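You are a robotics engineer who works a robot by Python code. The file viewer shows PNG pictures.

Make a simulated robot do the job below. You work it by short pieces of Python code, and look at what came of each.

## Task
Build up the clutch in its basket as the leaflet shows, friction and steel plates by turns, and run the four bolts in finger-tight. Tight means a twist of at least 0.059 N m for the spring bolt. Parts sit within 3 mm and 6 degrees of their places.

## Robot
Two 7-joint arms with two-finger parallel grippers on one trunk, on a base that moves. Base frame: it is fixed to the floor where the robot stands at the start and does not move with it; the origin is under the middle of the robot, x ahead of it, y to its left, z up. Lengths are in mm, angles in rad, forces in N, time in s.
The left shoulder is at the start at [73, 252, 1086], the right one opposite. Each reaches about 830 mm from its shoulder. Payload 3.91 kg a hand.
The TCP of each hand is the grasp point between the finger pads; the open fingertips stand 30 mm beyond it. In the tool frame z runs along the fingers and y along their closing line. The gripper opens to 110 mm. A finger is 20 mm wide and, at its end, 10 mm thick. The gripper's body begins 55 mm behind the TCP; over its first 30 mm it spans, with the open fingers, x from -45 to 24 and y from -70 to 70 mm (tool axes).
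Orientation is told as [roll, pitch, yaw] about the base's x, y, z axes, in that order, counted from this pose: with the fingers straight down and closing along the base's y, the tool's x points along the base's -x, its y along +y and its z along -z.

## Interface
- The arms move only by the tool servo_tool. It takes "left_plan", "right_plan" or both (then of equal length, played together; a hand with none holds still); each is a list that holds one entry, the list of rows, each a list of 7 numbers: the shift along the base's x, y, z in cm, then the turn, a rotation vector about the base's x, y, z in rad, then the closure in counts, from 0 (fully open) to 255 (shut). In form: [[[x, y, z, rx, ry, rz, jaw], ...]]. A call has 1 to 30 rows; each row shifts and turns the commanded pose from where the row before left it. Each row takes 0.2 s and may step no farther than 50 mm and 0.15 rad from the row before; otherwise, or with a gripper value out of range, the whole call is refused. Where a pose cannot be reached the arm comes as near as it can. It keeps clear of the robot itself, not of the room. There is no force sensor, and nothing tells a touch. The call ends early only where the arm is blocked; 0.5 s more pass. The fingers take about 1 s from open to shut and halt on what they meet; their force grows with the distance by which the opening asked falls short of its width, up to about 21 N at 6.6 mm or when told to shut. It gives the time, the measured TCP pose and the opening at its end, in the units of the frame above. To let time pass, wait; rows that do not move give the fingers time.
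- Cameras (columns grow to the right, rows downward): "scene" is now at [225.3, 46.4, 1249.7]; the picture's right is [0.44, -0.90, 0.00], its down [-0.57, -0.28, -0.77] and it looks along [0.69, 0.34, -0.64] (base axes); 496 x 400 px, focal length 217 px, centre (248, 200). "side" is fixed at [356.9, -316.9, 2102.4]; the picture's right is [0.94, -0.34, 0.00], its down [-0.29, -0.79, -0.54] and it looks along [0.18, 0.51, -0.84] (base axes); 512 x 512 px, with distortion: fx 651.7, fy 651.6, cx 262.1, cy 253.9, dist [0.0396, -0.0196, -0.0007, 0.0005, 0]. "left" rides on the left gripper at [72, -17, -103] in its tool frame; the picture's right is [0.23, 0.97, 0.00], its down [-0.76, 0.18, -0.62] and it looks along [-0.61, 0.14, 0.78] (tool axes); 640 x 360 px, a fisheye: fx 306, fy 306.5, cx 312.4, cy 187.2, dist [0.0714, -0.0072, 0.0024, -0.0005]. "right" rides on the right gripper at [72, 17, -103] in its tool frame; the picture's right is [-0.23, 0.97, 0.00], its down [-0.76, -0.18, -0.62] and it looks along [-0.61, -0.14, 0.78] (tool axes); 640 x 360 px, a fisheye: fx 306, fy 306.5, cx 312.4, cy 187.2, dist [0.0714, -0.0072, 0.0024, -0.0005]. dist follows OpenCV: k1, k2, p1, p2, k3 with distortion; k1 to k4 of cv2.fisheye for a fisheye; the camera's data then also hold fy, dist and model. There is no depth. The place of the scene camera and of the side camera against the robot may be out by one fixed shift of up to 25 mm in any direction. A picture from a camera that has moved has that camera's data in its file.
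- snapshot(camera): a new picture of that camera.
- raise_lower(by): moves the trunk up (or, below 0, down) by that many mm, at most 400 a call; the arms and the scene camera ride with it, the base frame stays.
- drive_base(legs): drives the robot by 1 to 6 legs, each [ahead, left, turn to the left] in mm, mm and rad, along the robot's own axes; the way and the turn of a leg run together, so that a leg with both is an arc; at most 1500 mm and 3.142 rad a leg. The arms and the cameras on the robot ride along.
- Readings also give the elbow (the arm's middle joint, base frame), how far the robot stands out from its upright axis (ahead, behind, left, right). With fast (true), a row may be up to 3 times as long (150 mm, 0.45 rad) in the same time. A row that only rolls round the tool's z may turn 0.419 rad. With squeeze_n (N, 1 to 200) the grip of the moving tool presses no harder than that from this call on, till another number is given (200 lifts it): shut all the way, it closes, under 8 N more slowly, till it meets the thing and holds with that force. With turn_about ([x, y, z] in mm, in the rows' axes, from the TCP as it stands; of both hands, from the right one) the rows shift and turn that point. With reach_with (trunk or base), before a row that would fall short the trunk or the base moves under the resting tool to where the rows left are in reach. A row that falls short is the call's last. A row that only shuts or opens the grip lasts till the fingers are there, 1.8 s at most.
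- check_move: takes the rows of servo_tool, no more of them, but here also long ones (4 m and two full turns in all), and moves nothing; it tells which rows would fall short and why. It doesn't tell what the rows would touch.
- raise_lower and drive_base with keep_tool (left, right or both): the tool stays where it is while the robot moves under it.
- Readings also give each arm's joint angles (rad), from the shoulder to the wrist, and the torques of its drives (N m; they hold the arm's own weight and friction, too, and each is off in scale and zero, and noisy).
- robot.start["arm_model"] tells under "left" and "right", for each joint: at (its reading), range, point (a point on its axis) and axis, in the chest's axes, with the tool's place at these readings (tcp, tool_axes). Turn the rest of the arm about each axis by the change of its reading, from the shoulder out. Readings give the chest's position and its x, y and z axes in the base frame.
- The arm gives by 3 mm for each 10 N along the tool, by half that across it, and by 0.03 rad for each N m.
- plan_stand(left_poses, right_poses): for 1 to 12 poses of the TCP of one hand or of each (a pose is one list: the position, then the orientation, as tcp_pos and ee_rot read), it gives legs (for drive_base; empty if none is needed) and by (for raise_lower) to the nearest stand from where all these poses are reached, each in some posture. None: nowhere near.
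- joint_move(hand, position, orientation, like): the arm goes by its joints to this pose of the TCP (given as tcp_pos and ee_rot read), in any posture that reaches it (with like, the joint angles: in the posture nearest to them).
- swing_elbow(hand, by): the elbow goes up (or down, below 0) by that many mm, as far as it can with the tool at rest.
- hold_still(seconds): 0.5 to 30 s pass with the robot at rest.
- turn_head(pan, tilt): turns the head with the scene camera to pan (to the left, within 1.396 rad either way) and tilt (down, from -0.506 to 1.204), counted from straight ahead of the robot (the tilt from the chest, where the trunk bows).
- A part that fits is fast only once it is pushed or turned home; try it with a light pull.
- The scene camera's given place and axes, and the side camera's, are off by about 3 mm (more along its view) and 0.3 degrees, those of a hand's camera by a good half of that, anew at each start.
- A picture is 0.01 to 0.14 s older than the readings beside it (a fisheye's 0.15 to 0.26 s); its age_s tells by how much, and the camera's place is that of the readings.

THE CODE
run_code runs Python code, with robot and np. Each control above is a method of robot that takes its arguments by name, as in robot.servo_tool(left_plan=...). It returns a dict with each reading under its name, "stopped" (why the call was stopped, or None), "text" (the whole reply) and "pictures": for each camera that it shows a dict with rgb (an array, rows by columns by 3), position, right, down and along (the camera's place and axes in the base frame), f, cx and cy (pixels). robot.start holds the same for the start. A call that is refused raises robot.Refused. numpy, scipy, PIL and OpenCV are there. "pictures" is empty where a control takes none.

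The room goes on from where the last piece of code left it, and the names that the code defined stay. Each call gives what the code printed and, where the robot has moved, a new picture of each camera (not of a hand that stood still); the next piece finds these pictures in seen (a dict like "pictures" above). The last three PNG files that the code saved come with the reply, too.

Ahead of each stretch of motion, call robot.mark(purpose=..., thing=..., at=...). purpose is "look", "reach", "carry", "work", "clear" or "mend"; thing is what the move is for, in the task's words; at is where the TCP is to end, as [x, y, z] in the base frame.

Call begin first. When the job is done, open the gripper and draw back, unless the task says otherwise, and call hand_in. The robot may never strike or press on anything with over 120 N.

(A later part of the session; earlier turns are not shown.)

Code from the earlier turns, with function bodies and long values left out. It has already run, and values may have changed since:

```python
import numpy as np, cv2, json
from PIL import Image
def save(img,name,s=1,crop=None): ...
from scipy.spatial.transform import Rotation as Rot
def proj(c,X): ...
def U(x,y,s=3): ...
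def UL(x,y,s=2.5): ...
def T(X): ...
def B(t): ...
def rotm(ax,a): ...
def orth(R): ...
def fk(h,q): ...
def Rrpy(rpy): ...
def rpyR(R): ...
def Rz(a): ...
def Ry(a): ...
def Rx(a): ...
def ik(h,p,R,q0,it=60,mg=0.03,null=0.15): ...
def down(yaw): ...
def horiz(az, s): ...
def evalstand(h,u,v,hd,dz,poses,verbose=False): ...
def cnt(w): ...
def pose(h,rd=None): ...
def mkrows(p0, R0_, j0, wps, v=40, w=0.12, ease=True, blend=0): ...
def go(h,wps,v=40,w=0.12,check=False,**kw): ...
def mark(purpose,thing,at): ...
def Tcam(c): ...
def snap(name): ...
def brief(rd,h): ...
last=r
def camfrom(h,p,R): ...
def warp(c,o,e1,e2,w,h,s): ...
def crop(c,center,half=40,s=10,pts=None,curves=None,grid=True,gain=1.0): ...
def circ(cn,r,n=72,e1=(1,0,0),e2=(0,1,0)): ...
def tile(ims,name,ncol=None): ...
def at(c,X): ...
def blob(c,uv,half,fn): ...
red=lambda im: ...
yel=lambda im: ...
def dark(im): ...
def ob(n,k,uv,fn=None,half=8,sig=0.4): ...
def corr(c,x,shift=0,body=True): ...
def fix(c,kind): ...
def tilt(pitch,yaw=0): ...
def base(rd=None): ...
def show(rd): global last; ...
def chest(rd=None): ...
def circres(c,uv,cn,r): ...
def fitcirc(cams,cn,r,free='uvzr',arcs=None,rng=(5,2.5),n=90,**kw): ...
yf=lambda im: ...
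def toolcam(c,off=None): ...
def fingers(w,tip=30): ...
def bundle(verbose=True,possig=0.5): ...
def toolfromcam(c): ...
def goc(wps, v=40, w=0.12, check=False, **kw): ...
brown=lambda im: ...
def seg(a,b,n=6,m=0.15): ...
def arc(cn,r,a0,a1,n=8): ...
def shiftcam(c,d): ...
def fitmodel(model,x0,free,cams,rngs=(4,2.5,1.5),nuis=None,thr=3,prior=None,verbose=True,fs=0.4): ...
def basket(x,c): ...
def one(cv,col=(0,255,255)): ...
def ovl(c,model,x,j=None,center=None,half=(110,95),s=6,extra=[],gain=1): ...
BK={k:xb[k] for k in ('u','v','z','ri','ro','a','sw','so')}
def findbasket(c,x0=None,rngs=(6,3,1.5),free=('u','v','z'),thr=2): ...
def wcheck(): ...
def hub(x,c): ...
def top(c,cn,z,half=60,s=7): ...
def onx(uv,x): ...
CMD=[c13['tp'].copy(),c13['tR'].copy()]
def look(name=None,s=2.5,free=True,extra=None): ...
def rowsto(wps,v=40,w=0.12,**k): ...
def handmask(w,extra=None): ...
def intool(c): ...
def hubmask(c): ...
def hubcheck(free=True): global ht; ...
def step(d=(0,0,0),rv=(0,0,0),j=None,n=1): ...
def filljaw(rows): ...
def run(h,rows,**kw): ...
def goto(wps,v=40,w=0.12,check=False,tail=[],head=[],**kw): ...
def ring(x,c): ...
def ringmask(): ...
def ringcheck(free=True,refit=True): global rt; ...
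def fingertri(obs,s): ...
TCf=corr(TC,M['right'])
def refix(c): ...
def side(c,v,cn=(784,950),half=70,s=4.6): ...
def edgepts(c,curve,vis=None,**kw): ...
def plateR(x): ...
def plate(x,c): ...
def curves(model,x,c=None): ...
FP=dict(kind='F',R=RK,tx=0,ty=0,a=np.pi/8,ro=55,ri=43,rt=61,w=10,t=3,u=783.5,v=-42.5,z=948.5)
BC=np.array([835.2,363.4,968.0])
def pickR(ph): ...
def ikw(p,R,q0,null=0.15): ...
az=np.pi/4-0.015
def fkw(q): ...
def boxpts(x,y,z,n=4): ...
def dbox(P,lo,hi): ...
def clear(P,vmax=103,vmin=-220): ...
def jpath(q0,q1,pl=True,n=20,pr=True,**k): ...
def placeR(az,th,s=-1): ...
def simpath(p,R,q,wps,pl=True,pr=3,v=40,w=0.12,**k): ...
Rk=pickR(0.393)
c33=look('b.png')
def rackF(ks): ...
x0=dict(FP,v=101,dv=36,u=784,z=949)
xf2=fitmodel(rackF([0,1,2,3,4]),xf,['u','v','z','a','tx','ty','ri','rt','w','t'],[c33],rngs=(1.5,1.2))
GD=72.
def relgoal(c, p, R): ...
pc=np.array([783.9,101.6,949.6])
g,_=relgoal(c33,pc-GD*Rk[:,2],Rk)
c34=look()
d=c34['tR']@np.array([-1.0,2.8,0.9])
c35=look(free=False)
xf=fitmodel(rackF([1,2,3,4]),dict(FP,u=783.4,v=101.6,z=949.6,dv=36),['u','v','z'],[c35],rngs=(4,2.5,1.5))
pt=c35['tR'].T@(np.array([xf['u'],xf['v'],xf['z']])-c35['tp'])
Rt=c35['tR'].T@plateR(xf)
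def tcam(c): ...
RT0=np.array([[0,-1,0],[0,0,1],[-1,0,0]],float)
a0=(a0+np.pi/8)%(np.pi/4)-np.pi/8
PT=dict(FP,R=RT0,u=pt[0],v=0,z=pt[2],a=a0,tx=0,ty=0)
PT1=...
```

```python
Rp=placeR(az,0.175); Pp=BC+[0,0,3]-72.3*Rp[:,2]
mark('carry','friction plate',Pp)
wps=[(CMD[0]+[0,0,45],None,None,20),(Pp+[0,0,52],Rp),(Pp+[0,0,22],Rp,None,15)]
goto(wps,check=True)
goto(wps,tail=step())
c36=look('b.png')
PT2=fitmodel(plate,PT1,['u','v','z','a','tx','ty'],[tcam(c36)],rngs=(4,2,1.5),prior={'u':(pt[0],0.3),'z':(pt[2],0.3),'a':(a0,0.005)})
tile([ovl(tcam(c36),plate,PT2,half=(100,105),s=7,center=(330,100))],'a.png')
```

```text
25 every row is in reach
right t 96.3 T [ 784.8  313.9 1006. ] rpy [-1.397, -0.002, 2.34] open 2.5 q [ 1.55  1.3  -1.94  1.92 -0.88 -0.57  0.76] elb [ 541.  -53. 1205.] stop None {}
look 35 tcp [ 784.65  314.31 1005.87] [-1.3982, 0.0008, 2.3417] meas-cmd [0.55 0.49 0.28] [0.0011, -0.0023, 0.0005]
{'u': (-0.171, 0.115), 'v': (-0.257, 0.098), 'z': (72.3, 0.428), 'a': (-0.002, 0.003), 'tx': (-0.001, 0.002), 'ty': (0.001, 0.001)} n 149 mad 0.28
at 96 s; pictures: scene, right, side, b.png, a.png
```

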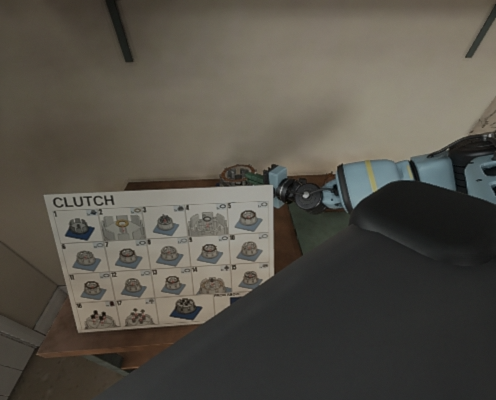

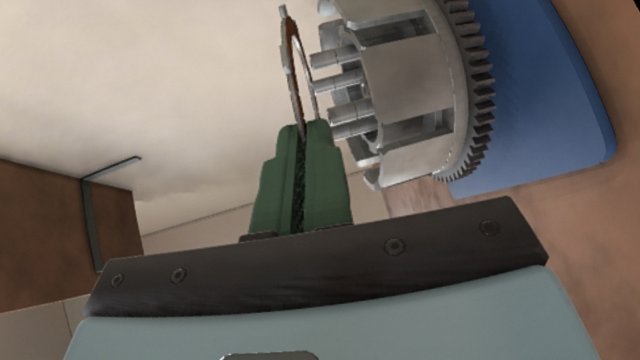

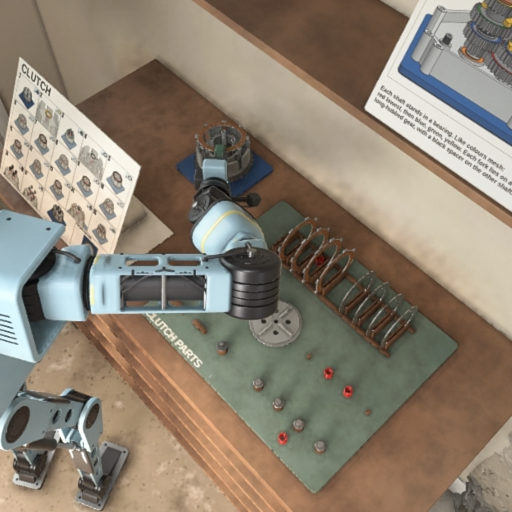

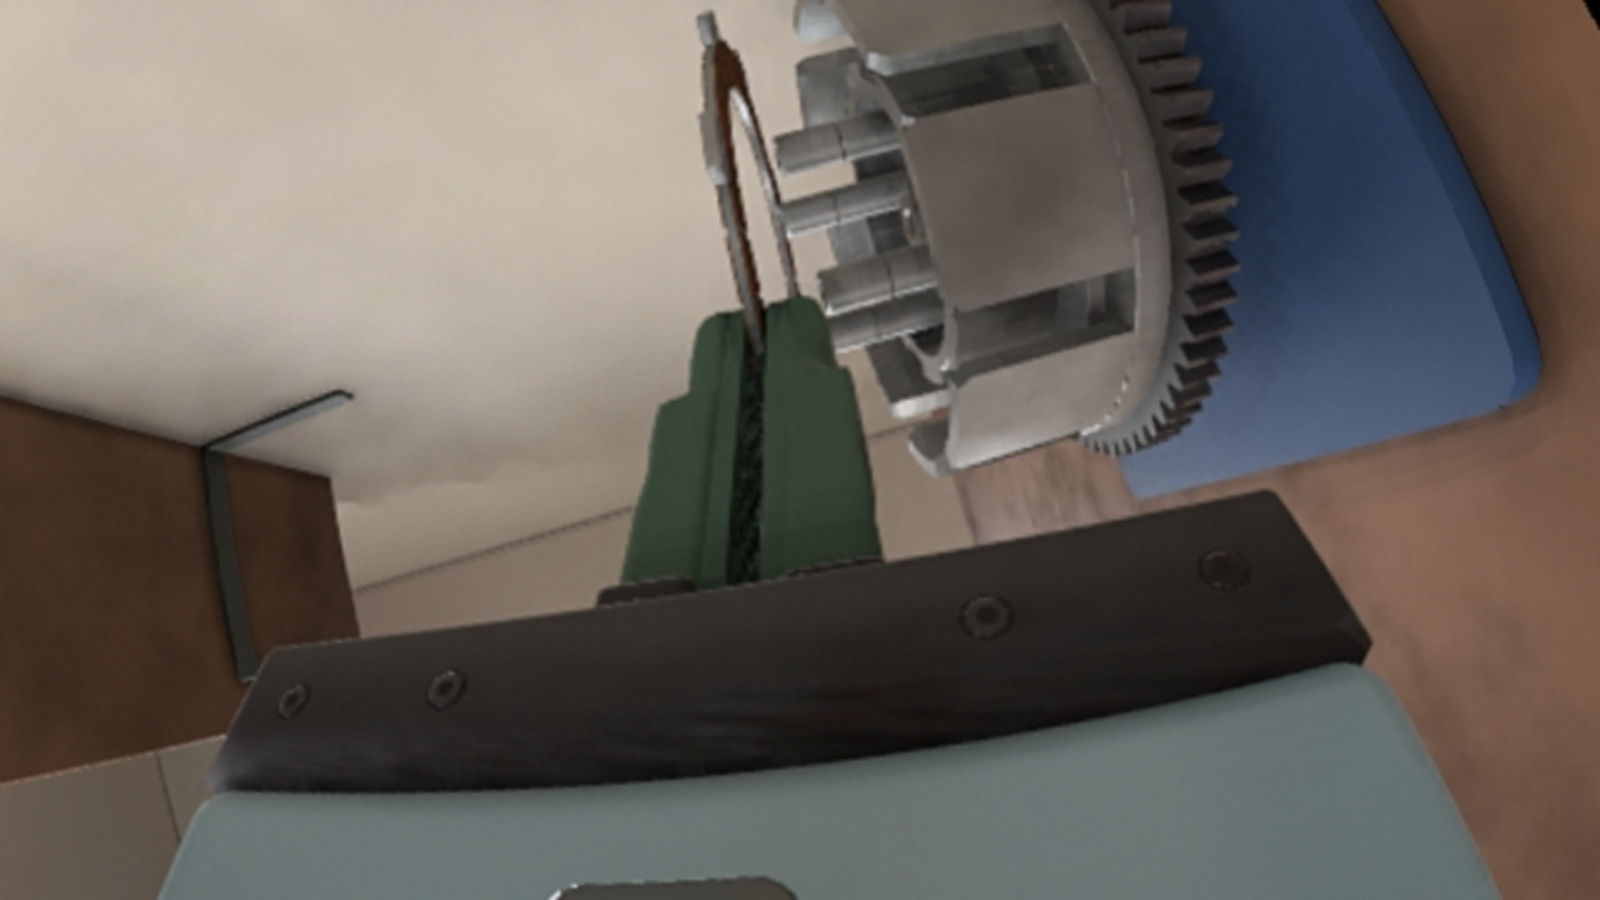

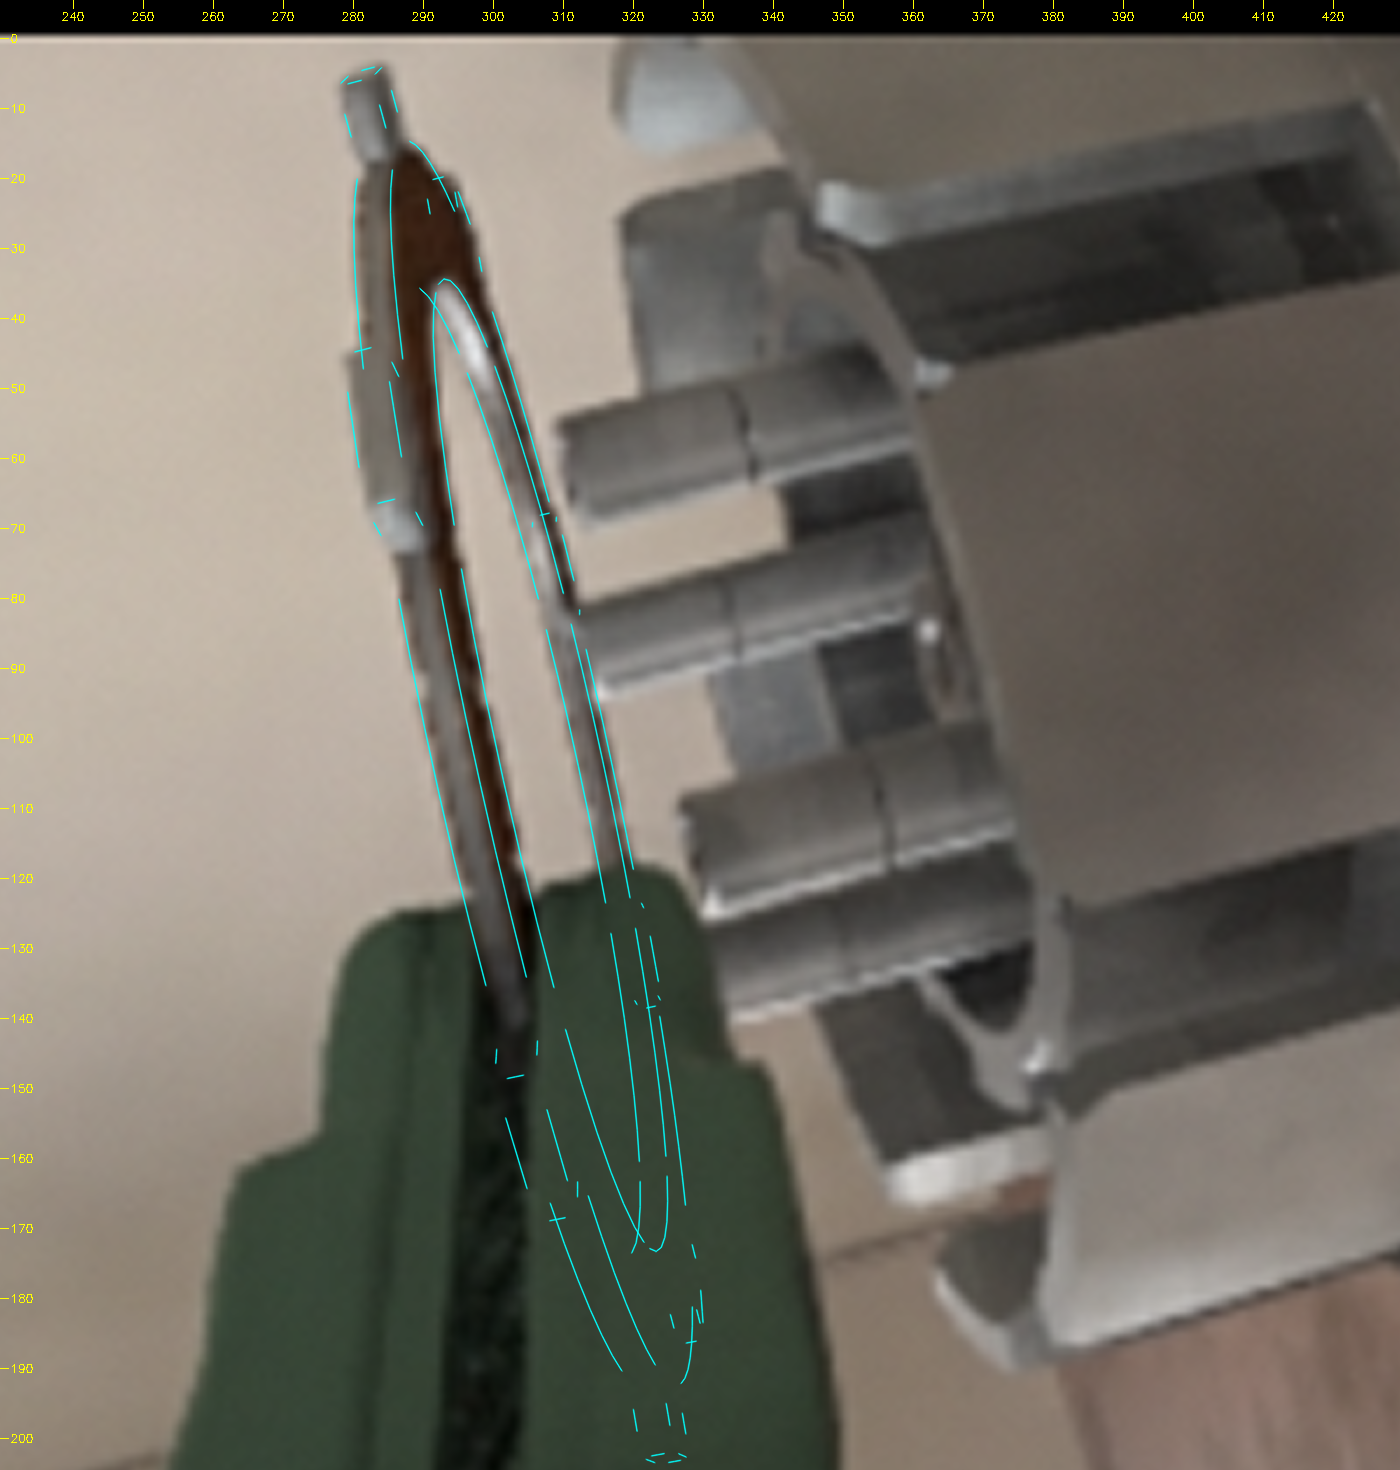

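```python
def solid(Pl,x,eps=0.25):
    r=np.hypot(Pl[...,0],Pl[...,1]); z=Pl[...,2]; an=np.arctan2(Pl[...,1],Pl[...,0])
    t=np.abs(r*np.sin((an-x['a']+np.pi/8)%(np.pi/4)-np.pi/8))
    hw=x['s2']/2+(x['sw']-x['s2'])/2*np.clip(1+z/x['ld'],0,1)
    s=(r>x['ri']+eps)&(r<x['ro']-eps)&(z<-eps)&(t>hw+eps)
    s|=(r<x['ro']-eps)&(z<-x['fd']-eps)
    Q=Pl-[x['du'],x['dv'],0]; r=np.hypot(Q[...,0],Q[...,1]); an=np.arctan2(Q[...,1],Q[...,0])
    s|=(r>34)&(r<39)&(z<x['hp']-24.7-eps)
    b=(an-x['ah'])%(np.pi/2)-np.pi/4; s|=(np.hypot(r*np.cos(b)-25,r*np.sin(b))<x['rpo']-eps-0.2)&(z<x['hp']-eps)
    return s
def visible(Pl,cl,x):
    d=cl-Pl; d/=np.linalg.norm(d,axis=1)[:,None]; ts=np.r_[np.arange(0.8,8,0.8),np.arange(8,130,1.5)]
    return ~solid(Pl[:,None,:]+d[:,None,:]*ts[None,:,None],x).any(1)
_CL=[None]
def bside(x,c):
    cn=np.array([x['u'],x['v'],x['z']]); L=[]
    if c is not None: _CL[0]=c['position']-cn
    for k in range(8):
        a=x['a']+k*np.pi/4; e=np.array([np.cos(a),np.sin(a),0]); t=np.array([-e[1],e[0],0]); Z=np.array([0,0,1.])
        for r in (x['ri'],x['ro']):
            h=np.arcsin(x['sw']/2/r); L.append(arc((0,0,0),r,a+h+0.03,a+np.pi/4-h-0.03,10))
            for s in(1,-1):
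                p1=e*np.sqrt(r*r-x['s2']**2/4)+s*t*x['s2']/2; p0=e*np.sqrt(r*r-x['sw']**2/4)+s*t*x['sw']/2
                L.append(seg(p1-Z*x['ld'],p1-Z*x['fd'],12,0.06)); L.append(seg(p0,p1-Z*x['ld'],3,0.3))
        h=np.arcsin(x['s2']/2/x['ro']); L.append(arc((0,0,-x['fd']),x['ro'],a-h*0.7,a+h*0.7,5))
    cl=_CL[0]
    for k in range(4):
        a=x['ah']+np.pi/4+k*np.pi/2; pc=np.array([x['du']+25*np.cos(a),x['dv']+25*np.sin(a),0]); d=(cl-pc)*[1,1,0]; D=np.linalg.norm(d); d/=D; n=np.array([-d[1],d[0],0]); sn=x['rpo']/D
        for s in(1,-1):
            p=pc+x['rpo']*(sn*d+s*np.sqrt(1-sn*sn)*n); L.append(seg(p+[0,0,x['hp']-1.5],p+[0,0,-6],12,0))
        an=np.arctan2(d[1],d[0])+(0 if cl[2]<x['hp'] else np.pi); L.append(arc(pc+[0,0,x['hp']],x['rpo']-0.5,an-0.8,an+0.8,5))
    if c is None: return [cn+l for l in L]
    return [(cn+l,{'vis':visible(l,cl,x)}) for l in L]
BS=dict(BK,a=-0.015,s2=12.6,ld=5,fd=37.5,du=-0.6,dv=0.3,ah=-0.035,rpo=5.2,hp=17,u=835.2,v=363.4,z=968)
def platemask(PT_):
    x=PT_; R=plateR(x); cn=np.array([x['u'],x['v'],x['z']]); m=np.zeros((360,640),np.uint8)
    for r in np.arange(x['ri'],x['ro']+0.1,2):
        for h in(-1,1): cv2.polylines(m,[proj(TCf,cn+circ((0,0,h*x['t']/2),r)@R.T).round().astype(np.int32)],False,1,3)
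    for cv in curves(plate,x): cv2.polylines(m,[proj(TCf,cv).round().astype(np.int32)],False,1,5)
    return m
c36['mask']=handmask(2.6)|platemask(PT2)
xs=fitmodel(bside,BS,['u','v','z'],[c36],rngs=(4,2.5),thr=2.5)
xs=fitmodel(bside,xs,['u','v','z','a','s2','ld','fd','du','dv','ah','rpo','hp'],[c36],rngs=(2.5,1.5,1.5),thr=2.5)
tile([ovl(c36,bside,xs,half=(90,100),s=8,center=(385,100))],'a.png')
```

```text
{'u': (836.56, 0.085), 'v': (364.7, 0.194), 'z': (969.29, 0.078)} n 356 mad 0.66 
{'u': (836.05, 0.067), 'v': (365.13, 0.146), 'z': (969.22, 0.056), 'a': (-0.013, 0.001), 's2': (13.87, 0.097), 'ld': (3.434, 0.412), 'fd': (37.79, 0.134), 'du': (-0.195, 0.228), 'dv': (-0.947, 0.53), 'ah': (-0.029, 0.003), 'rpo': (5.06, 0.053), 'hp': (16.2, 0.26)} n 341 mad 0.16
at 96 s; pictures: a.png
```

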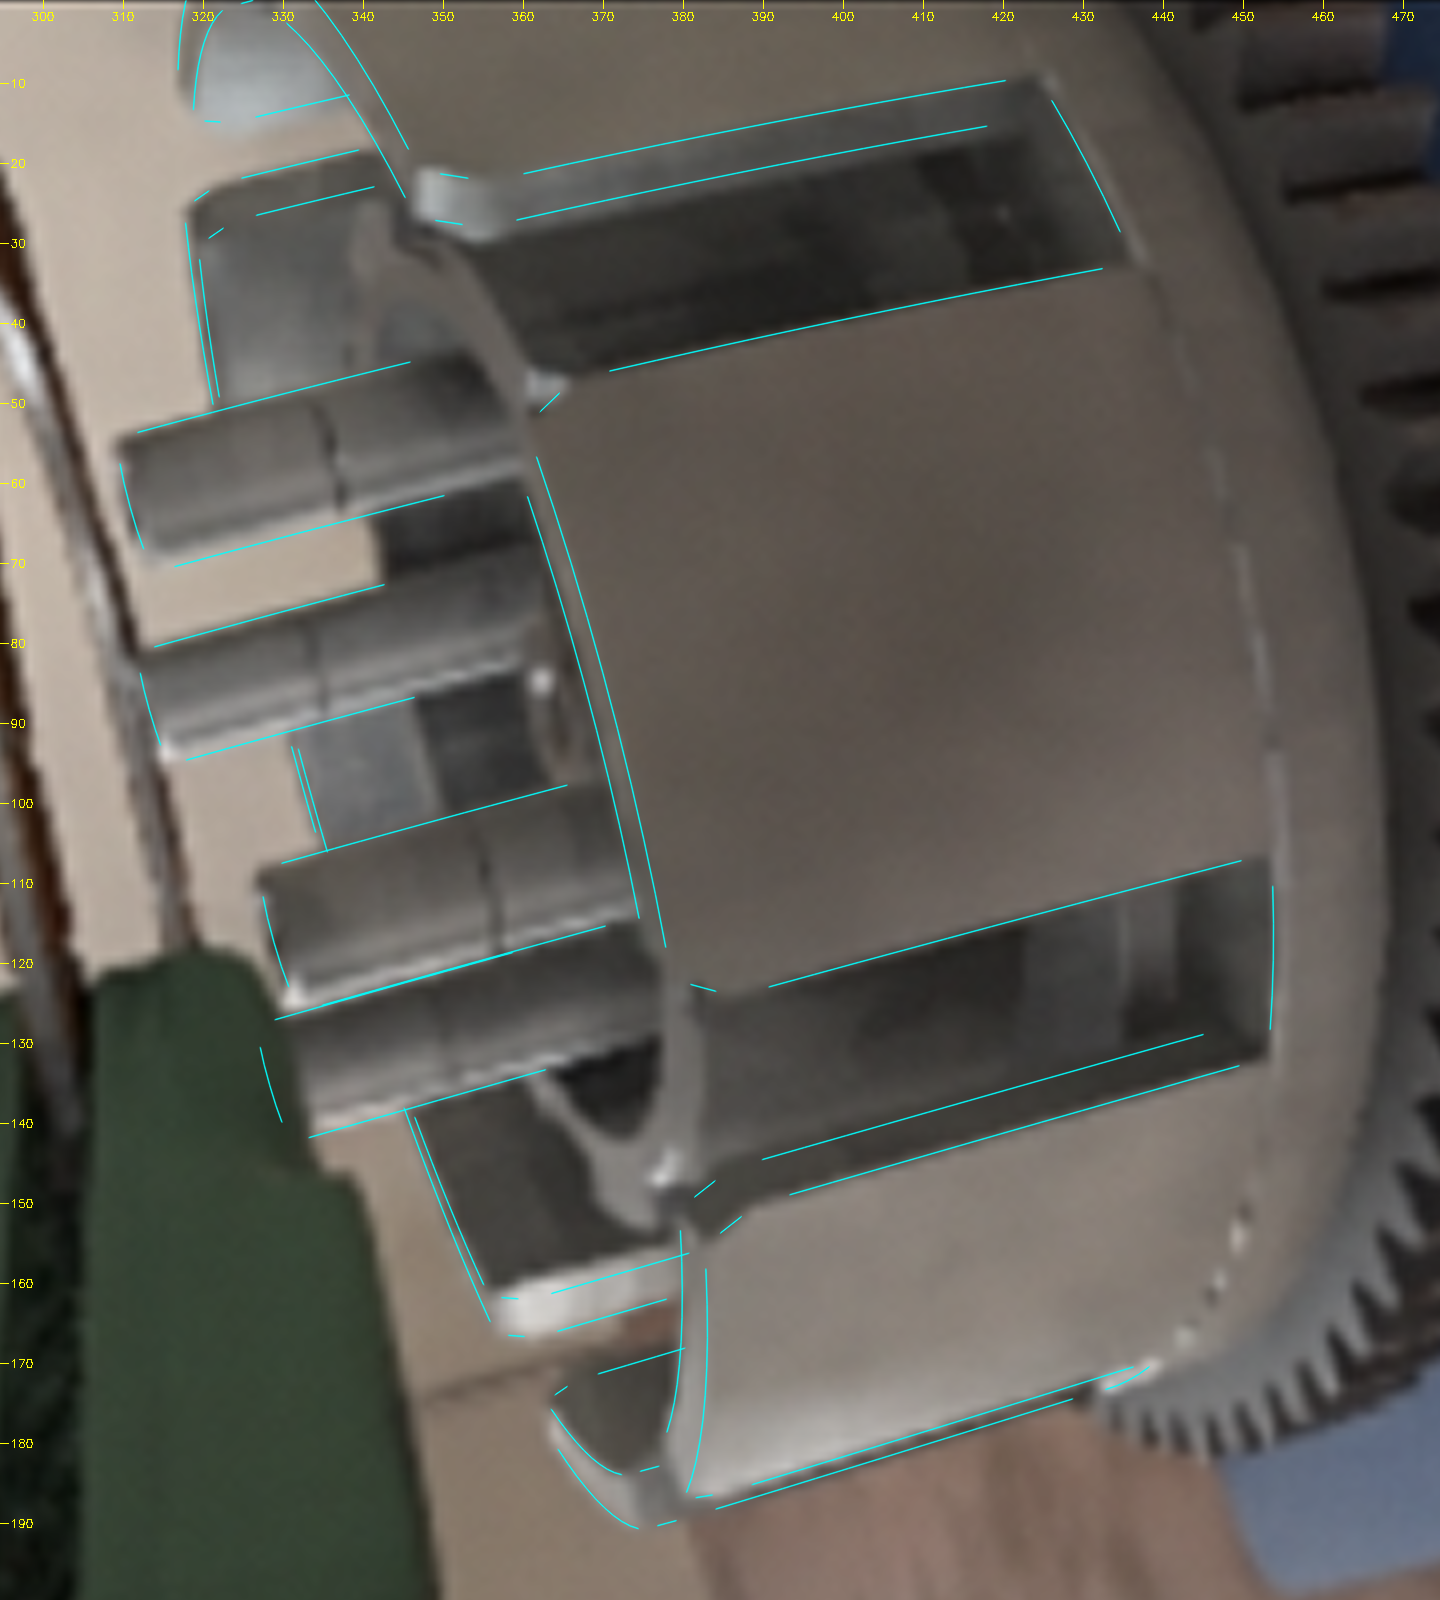

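```python
import inspect
save(c36['rgb'],'a.png',s=2.5)
```

```text
at 96 s; pictures: a.png
```

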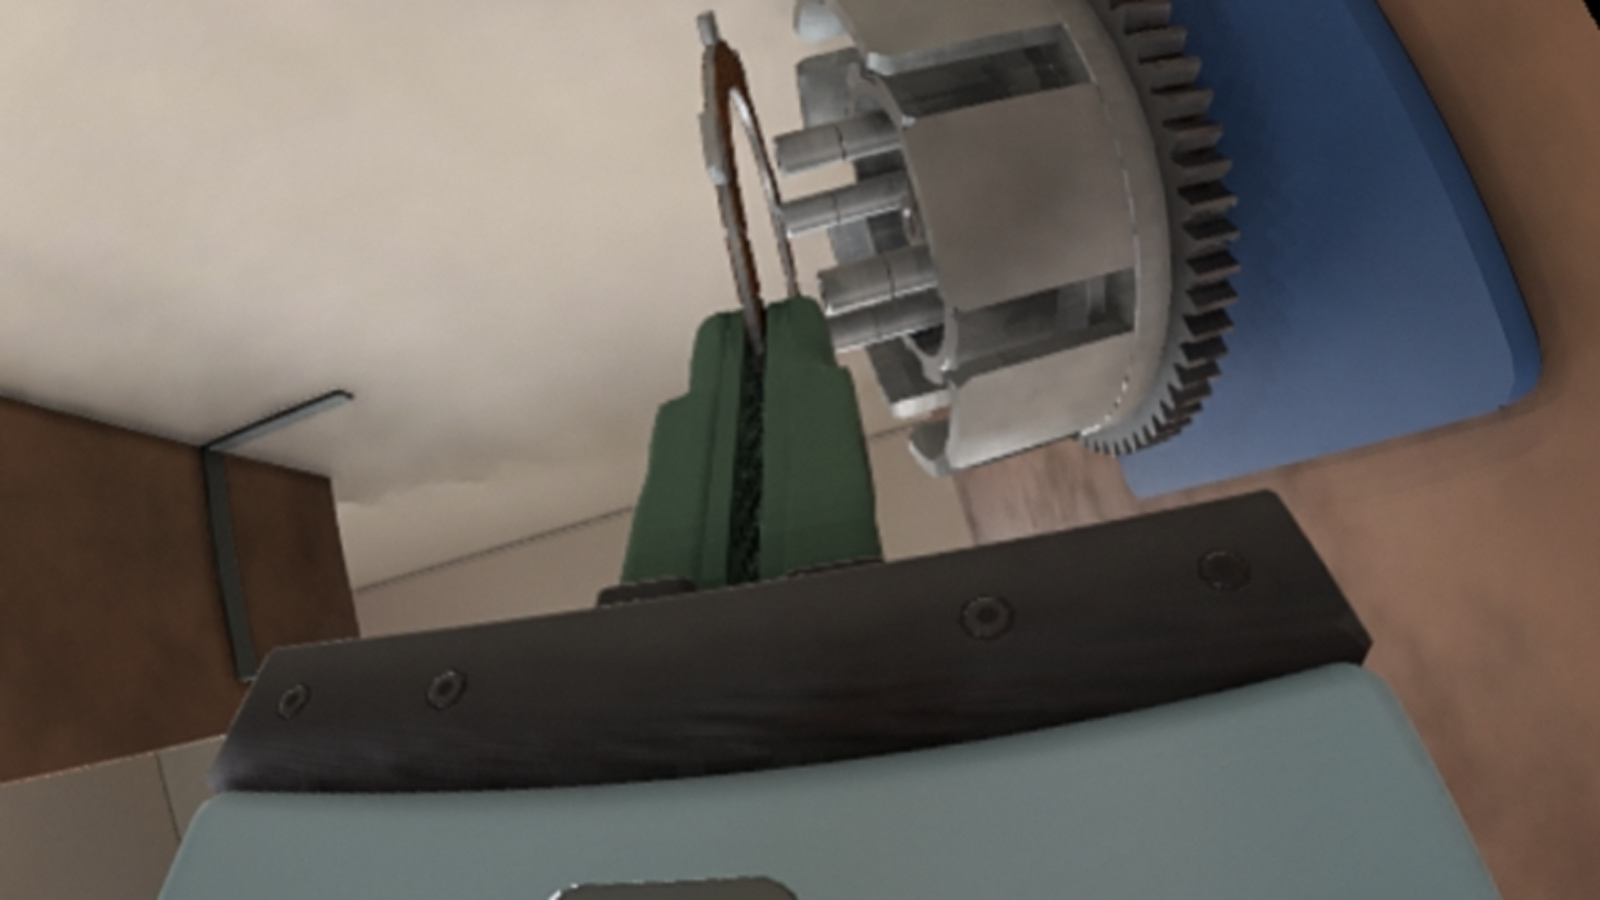

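```python
BS.update(s2=13.9,ld=3.5,fd=37.8,rpo=5.06,hp=16.4)
def inhand(PT_,c):
    cn=c['tp']+c['tR']@np.array([PT_['u'],PT_['v'],PT_['z']]); return cn
ea=np.array([np.cos(az),np.sin(az),0]); eb=np.array([-np.sin(az),np.cos(az),0])
def rel(c,xs,PT_):
    d=inhand(PT_,c)-np.array([xs['u'],xs['v'],xs['z']]); zt=c['tR'][:,2]; xt=c['tR'][:,0]
    print('plate - basket: along %.2f  across(left) %.2f  up %.2f | hub off along %.2f across %.2f | yaw-slot %.4f yaw-hub %.4f tilt %.4f roll %.4f'%(d@ea,d@eb,d[2],np.array([xs['du'],xs['dv'],0])@ea,np.array([xs['du'],xs['dv'],0])@eb,np.arctan2(zt[1],zt[0])-np.pi/4-xs['a'],np.arctan2(zt[1],zt[0])-np.pi/4-xs['ah'],-np.arcsin(zt[2]),np.arcsin(xt[2])))
    return d
d=rel(c36,xs,PT2); print(Pp,CMD[0],c36['tp'])
print(last['text'][:1500])
```

```text
plate - basket: along -1.00  across(left) -0.48  up 24.49 | hub off along -0.80 across -0.54 | yaw-slot -0.0015 yaw-hub 0.0148 tilt 0.1726 roll 0.0008
[784.11 313.82 983.59] [ 784.24  313.94 1005.66] [ 784.65  314.31 1005.87]
clock: 96.3
left_tcp_pos: [-407.5, 805.8, 1185.6]
left_ee_rot: [0.003, 0.0, 0.104]
left_opening: 110.1
left_joint angles: [1.412, 2.442, -1.019, 2.201, 1.976, -1.641, -0.983]
left_joint torques: [-3.91, 4.34, 7.32, -2.88, 0.14, 0.05, -0.05]
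left_elbow: [-526.4, 524.2, 1341.6]
right_tcp_pos: [594.6, 600.7, 1006.0]
right_ee_rot: [-1.397, -0.002, 2.75]
right_opening: 2.5
right_joint angles: [1.546, 1.299, -1.943, 1.92, -0.881, -0.571, 0.756]
right_joint torques: [11.08, 2.61, 8.3, 1.43, -0.27, -0.79, -0.02]
right_elbow: [517.5, 167.4, 1204.9]
right joints allow a turn about the tool's z of: [2.443, -3.84]
trunk travel left (down, up): [-494.0, 21.0]
robot x, y, heading: [-18.8, 391.9, 0.934]
stands out: [561.0, 280.0, 623.0, 636.0]
chest position: [-17.9, 394.0, 1245.2]
chest axes: [[0.577, 0.7887, -0.2124], [-0.8071, 0.5905, 0.0], [0.1254, 0.1714, 0.9772]]
head pan, tilt: [-0.599, 0.752]
at 96 s; pictures: none, as the robot has not moved
```

```python
tgt=CMD[0]+0.8*ea+0.3*eb+[0,0,-20.5]
mark('carry','friction plate',tgt)
r=goto([(tgt,Rp,None,9)],tail=step())
def lookB(PT_=None,x0=None,free=True,name=None,fr=('u','v','z','a','du','dv'),show_=True):
    c=look(None,free=free)
    if PT_ is not None: c['mask']=np.maximum(c['mask'],platemask(PT_))
    x=fitmodel(bside,x0 or BS,list(fr),[c],rngs=(5,3,1.5),thr=2,prior={'du':(0,0.7),'dv':(0,0.7)} if 'du' in fr else None)
    return c,x
c37,x37=lookB(PT2,dict(BS,u=836,v=365,z=969.2))
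PT3=fitmodel(plate,PT2,['u','v','z','tx','ty','a'],[tcam(c37)],rngs=(2.5,1.5))
rel(c37,x37,PT3); print(last['right_joint torques'])
Image.fromarray(ovl(c37,bside,x37,center=(360,110),half=(130,105),s=6)).save('a.png')
```

```text
right t 97.4 T [784.2 313.6 985.2] rpy [-1.397, -0.002, 2.34] open 2.5 q [ 1.49  1.27 -1.94  1.87 -0.96 -0.6   0.82] elb [ 544.  -42. 1195.] stop None {}
look 36 tcp [784.72 312.29 984.01] [-1.3987, -0.0006, 2.3427] meas-cmd [ 0.11 -2.43 -1.14] [0.0025, -0.0016, 0.0016]
{'u': (835.15, 0.109), 'v': (363.45, 0.168), 'z': (967.83, 0.076), 'a': (-0.011, 0.002), 'du': (0.257, 0.455), 'dv': (-0.163, 0.822)} n 142 mad 0.22 
{'u': (-0.511, 0.186), 'v': (-0.935, 0.152), 'z': (75.79, 1.075), 'tx': (-0.003, 0.003), 'ty': (-0.002, 0.002), 'a': (0.006, 0.003)} n 135 mad 0.27 
plate - basket: along 3.00  across(left) -0.97  up 4.12 | hub off along 0.07 across -0.30 | yaw-slot -0.0020 yaw-hub 0.0217 tilt 0.1721 roll -0.0006
[11.25, 2.82, 8.2, 0.69, -0.24, -0.77, -0.09]
at 97 s; pictures: scene, right, side, a.png
```

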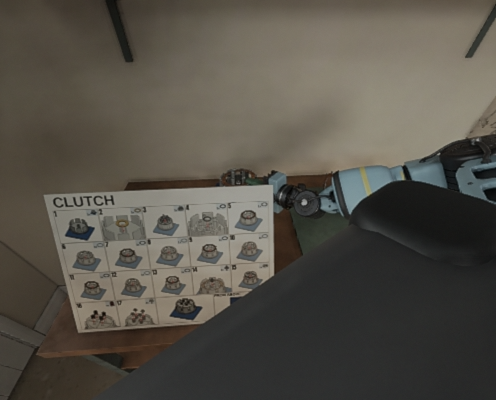

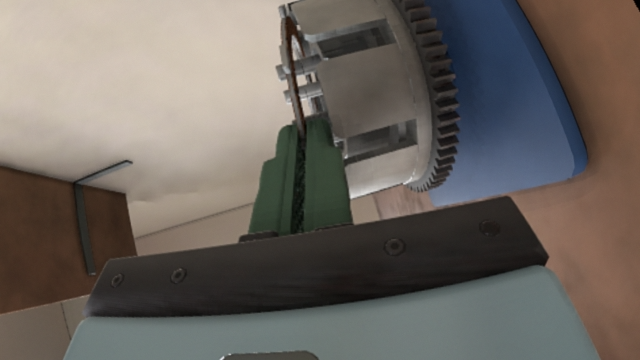

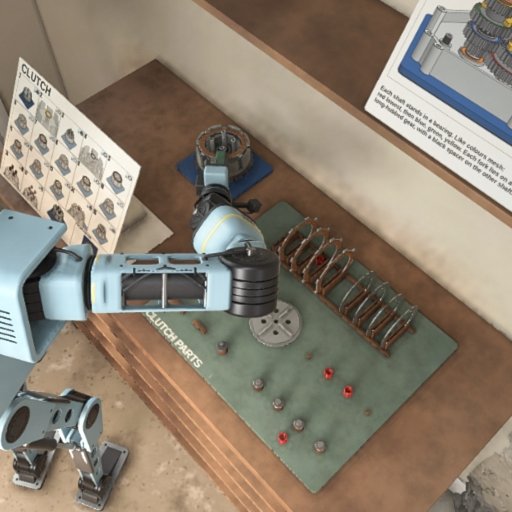

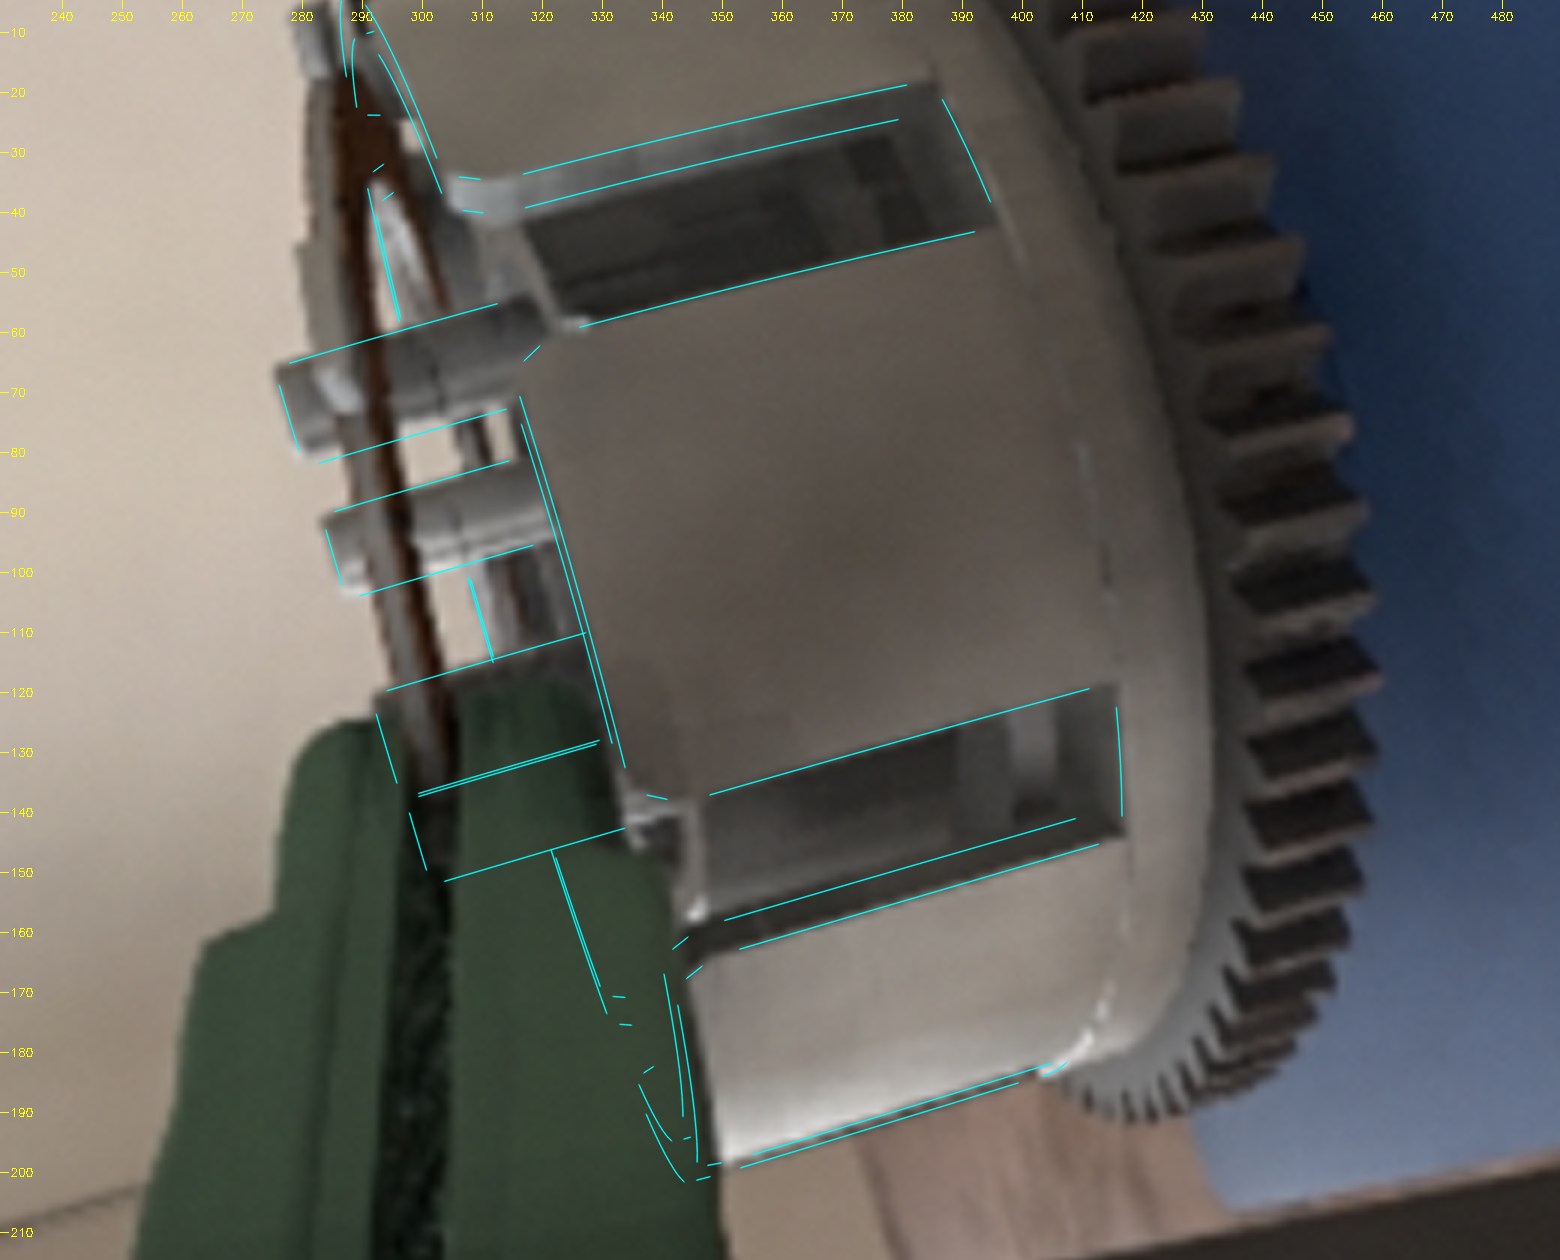

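```python
rel(c37,x37,PT2)
zt=Rp[:,2]
mark('clear','friction plate',CMD[0]-26*zt+[0,0,1])
r=run('right',step(j=cnt(6.5))+step()+step(-4*zt+[0,0,0.5])+step(-6*zt+[0,0,0.5])+step(-8*zt)+step(-8*zt)+step())
c38,x38=lookB(None,dict(x37))
Image.fromarray(crop(c38,(350,100),(130,100),6,gain=1.3)).save('a.png')
s=snap('side'); Image.fromarray(crop(s,proj(s,BC)[0] if proj(s,BC).ndim>1 else proj(s,BC),45,10)).save('b.png')
```

```text
plate - basket: along -0.54  across(left) -1.31  up 4.05 | hub off along 0.07 across -0.30 | yaw-slot -0.0020 yaw-hub 0.0217 tilt 0.1721 roll -0.0006
right t 99.0 T [765.3 295.7 989.9] rpy [-1.397, -0.002, 2.339] open 7.2 q [ 1.48  1.34 -1.93  1.95 -0.98 -0.6   0.81] elb [ 529.  -65. 1199.] stop None {}
look 37 tcp [766.86 294.27 989.44] [-1.3972, 0.001, 2.3404] meas-cmd [ 0.59 -2.   -0.96] [-0.0002, -0.0014, -0.0011]
{'u': (834.34, 0.1), 'v': (361.03, 0.209), 'z': (970.32, 0.063), 'a': (-0.014, 0.002), 'du': (0.076, 0.342), 'dv': (-0.37, 0.64)} n 239 mad 0.21
at 99 s; pictures: scene, right, side, a.png, b.png
```

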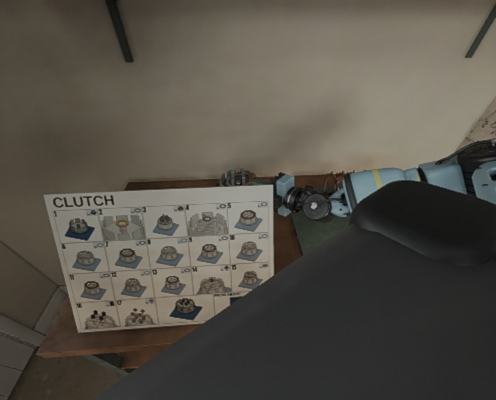

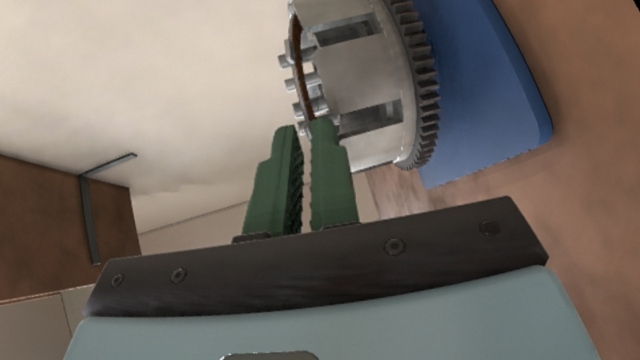

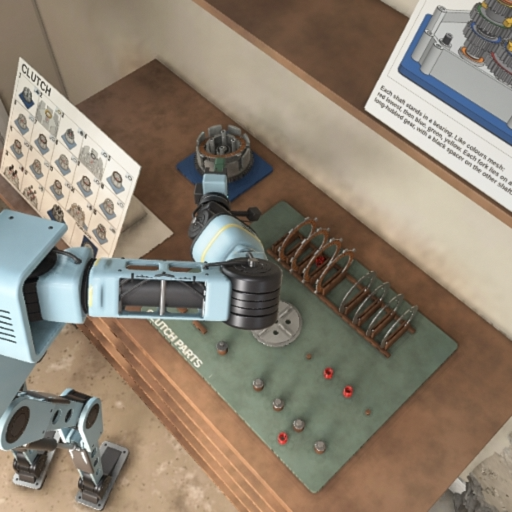

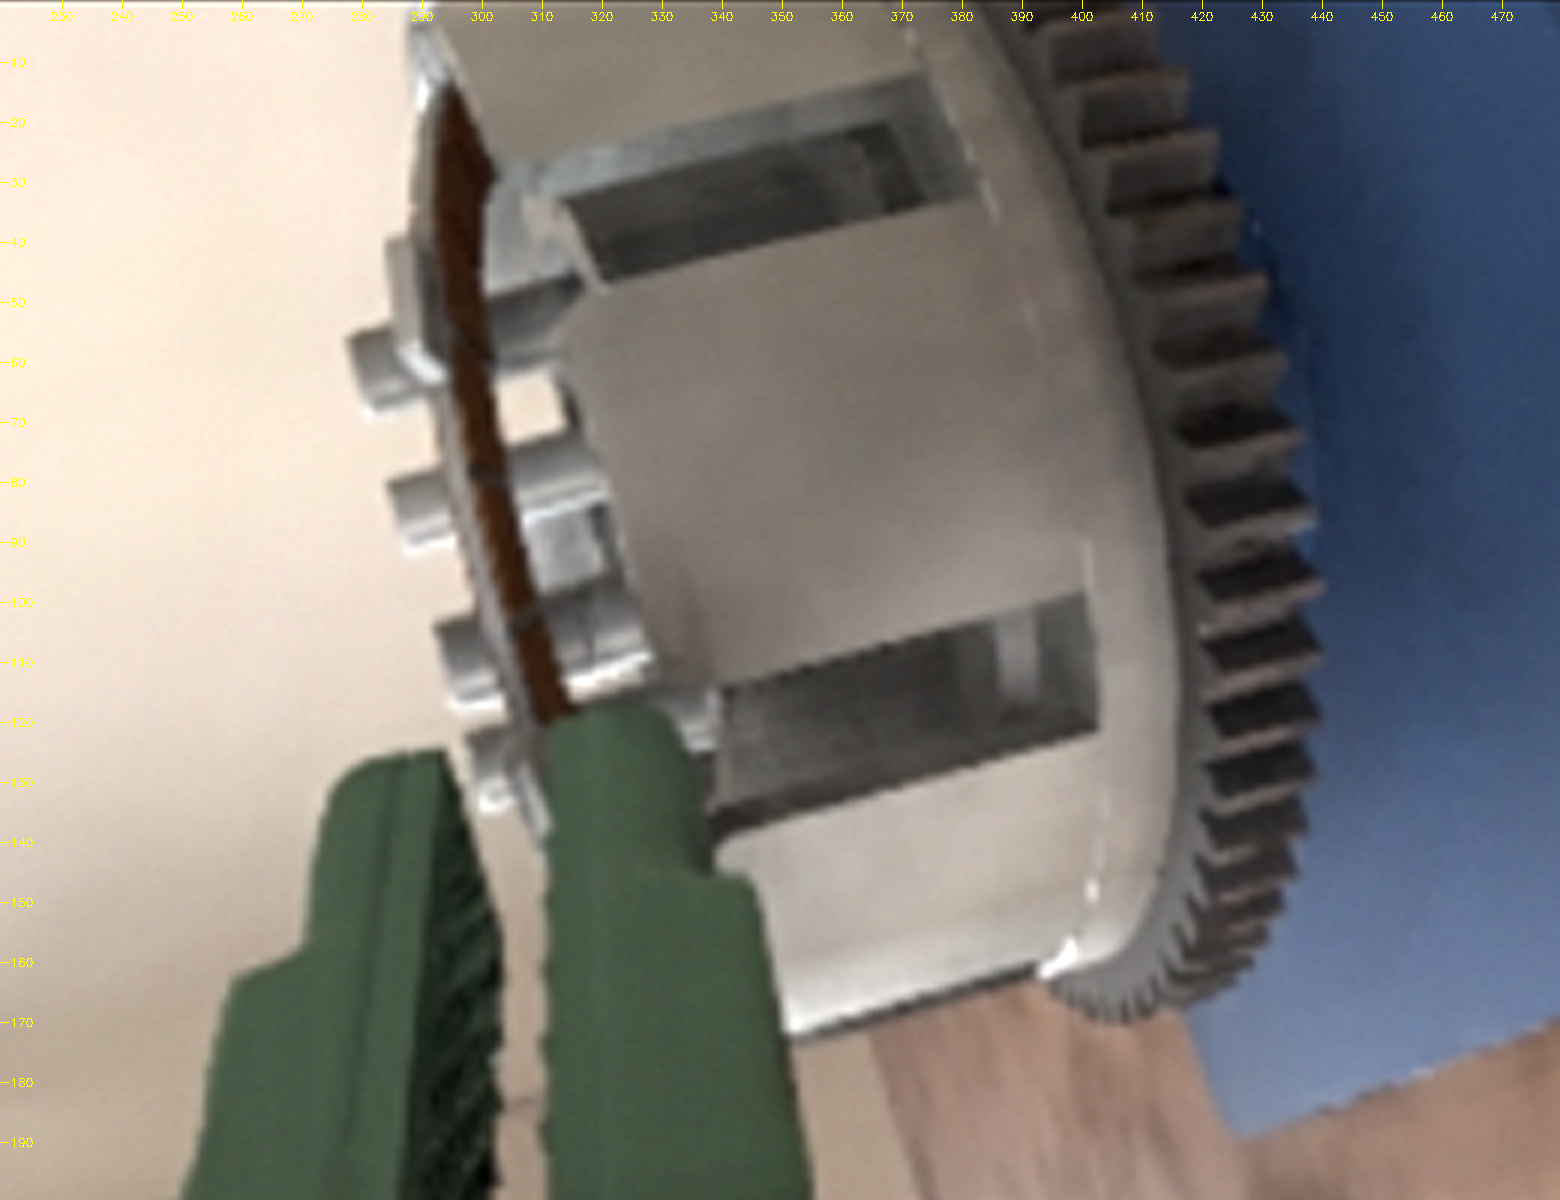

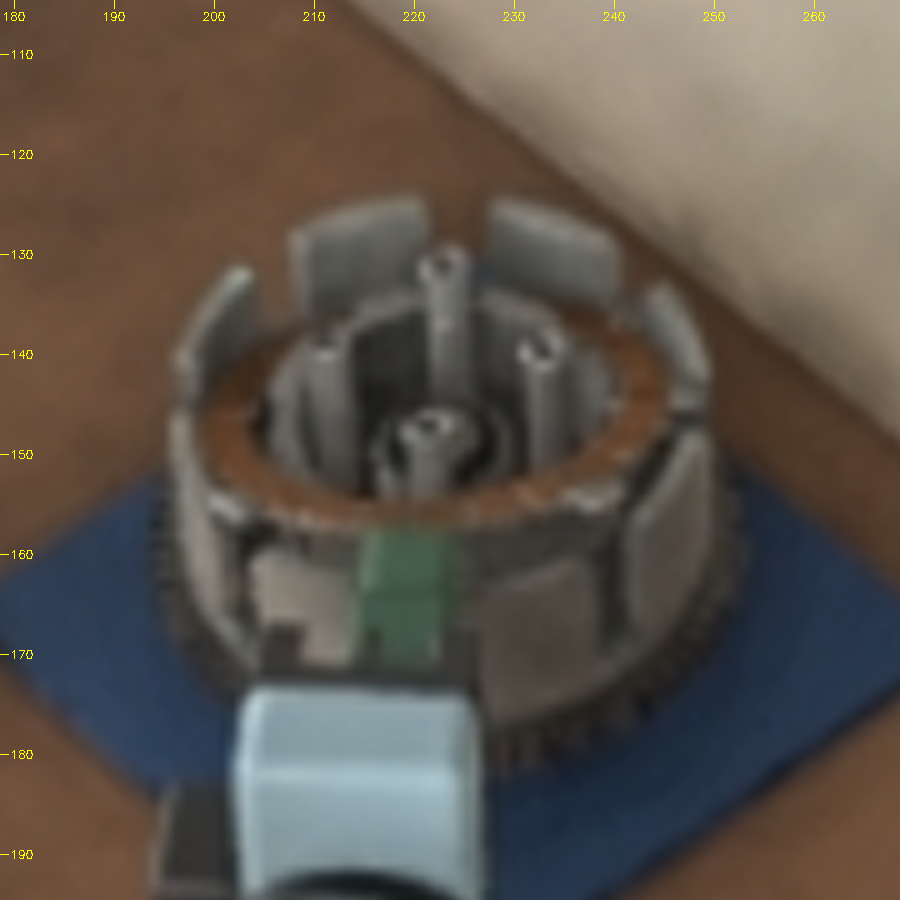

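```python
Rw=Rp@RT0; print(Rw)
best=[]
c38['mask']=handmask(c38['open'])
xb=np.array([x38['u'],x38['v'],x38['z']])
def plateW(x,c):
    # plate by its offset from the basket (al, ac, up), tilt th (far side down), roll, yaw
    R=Rz(x['yw'])@placeR(az,x['th'])@Rz(x['ro_'])@RT0
    cn=x['B']+x['al']*ea+x['ac']*eb+[0,0,x['up']]
    return plate(dict(x['P'],R=R,tx=0,ty=0,a=0,u=cn[0],v=cn[1],z=cn[2]),c)
W0=dict(B=xb,P=FP,al=-3,ac=0,up=-4,th=0.28,ro_=0,yw=0)
ims=[ovl(c38,plateW,W0,center=(320,75),half=(50,75),s=8)]
def plateWn(x,c):
    o=plateW(x,c)
    if c is None: return o
    cl=c['position']; r=[]
    for cv,k in o:
        v=k['vis']&((cv[:,2]>x['B'][2]+1.5)); r.append((cv,{'vis':v}))
    return r
W1=fitmodel(plateWn,W0,['al','ac','up','th'],[c38],rngs=(4,2.5,1.5),prior={'ac':(0,1.5)})
ims.append(ovl(c38,plateWn,W1,center=(320,75),half=(50,75),s=8)); tile(ims,'a.png')
tip=c38['tp']+c38['tR']@np.array([0,3.6,30]); print('lower finger tip',(tip-xb)@ea,(tip-xb)@eb,(tip-xb)[2])
```

```text
[[-0.71 -0.7  -0.12]
 [-0.69  0.72 -0.12]
 [ 0.17  0.   -0.98]]
{'al': (0.86, 2.626), 'ac': (2.022, 0.466), 'up': (0.952, 0.267), 'th': (0.167, 0.007)} n 41 mad 0.54 
lower finger tip -65.98551159495577 -0.9455111233892808 10.390236747267068
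at 99 s; pictures: a.png
```

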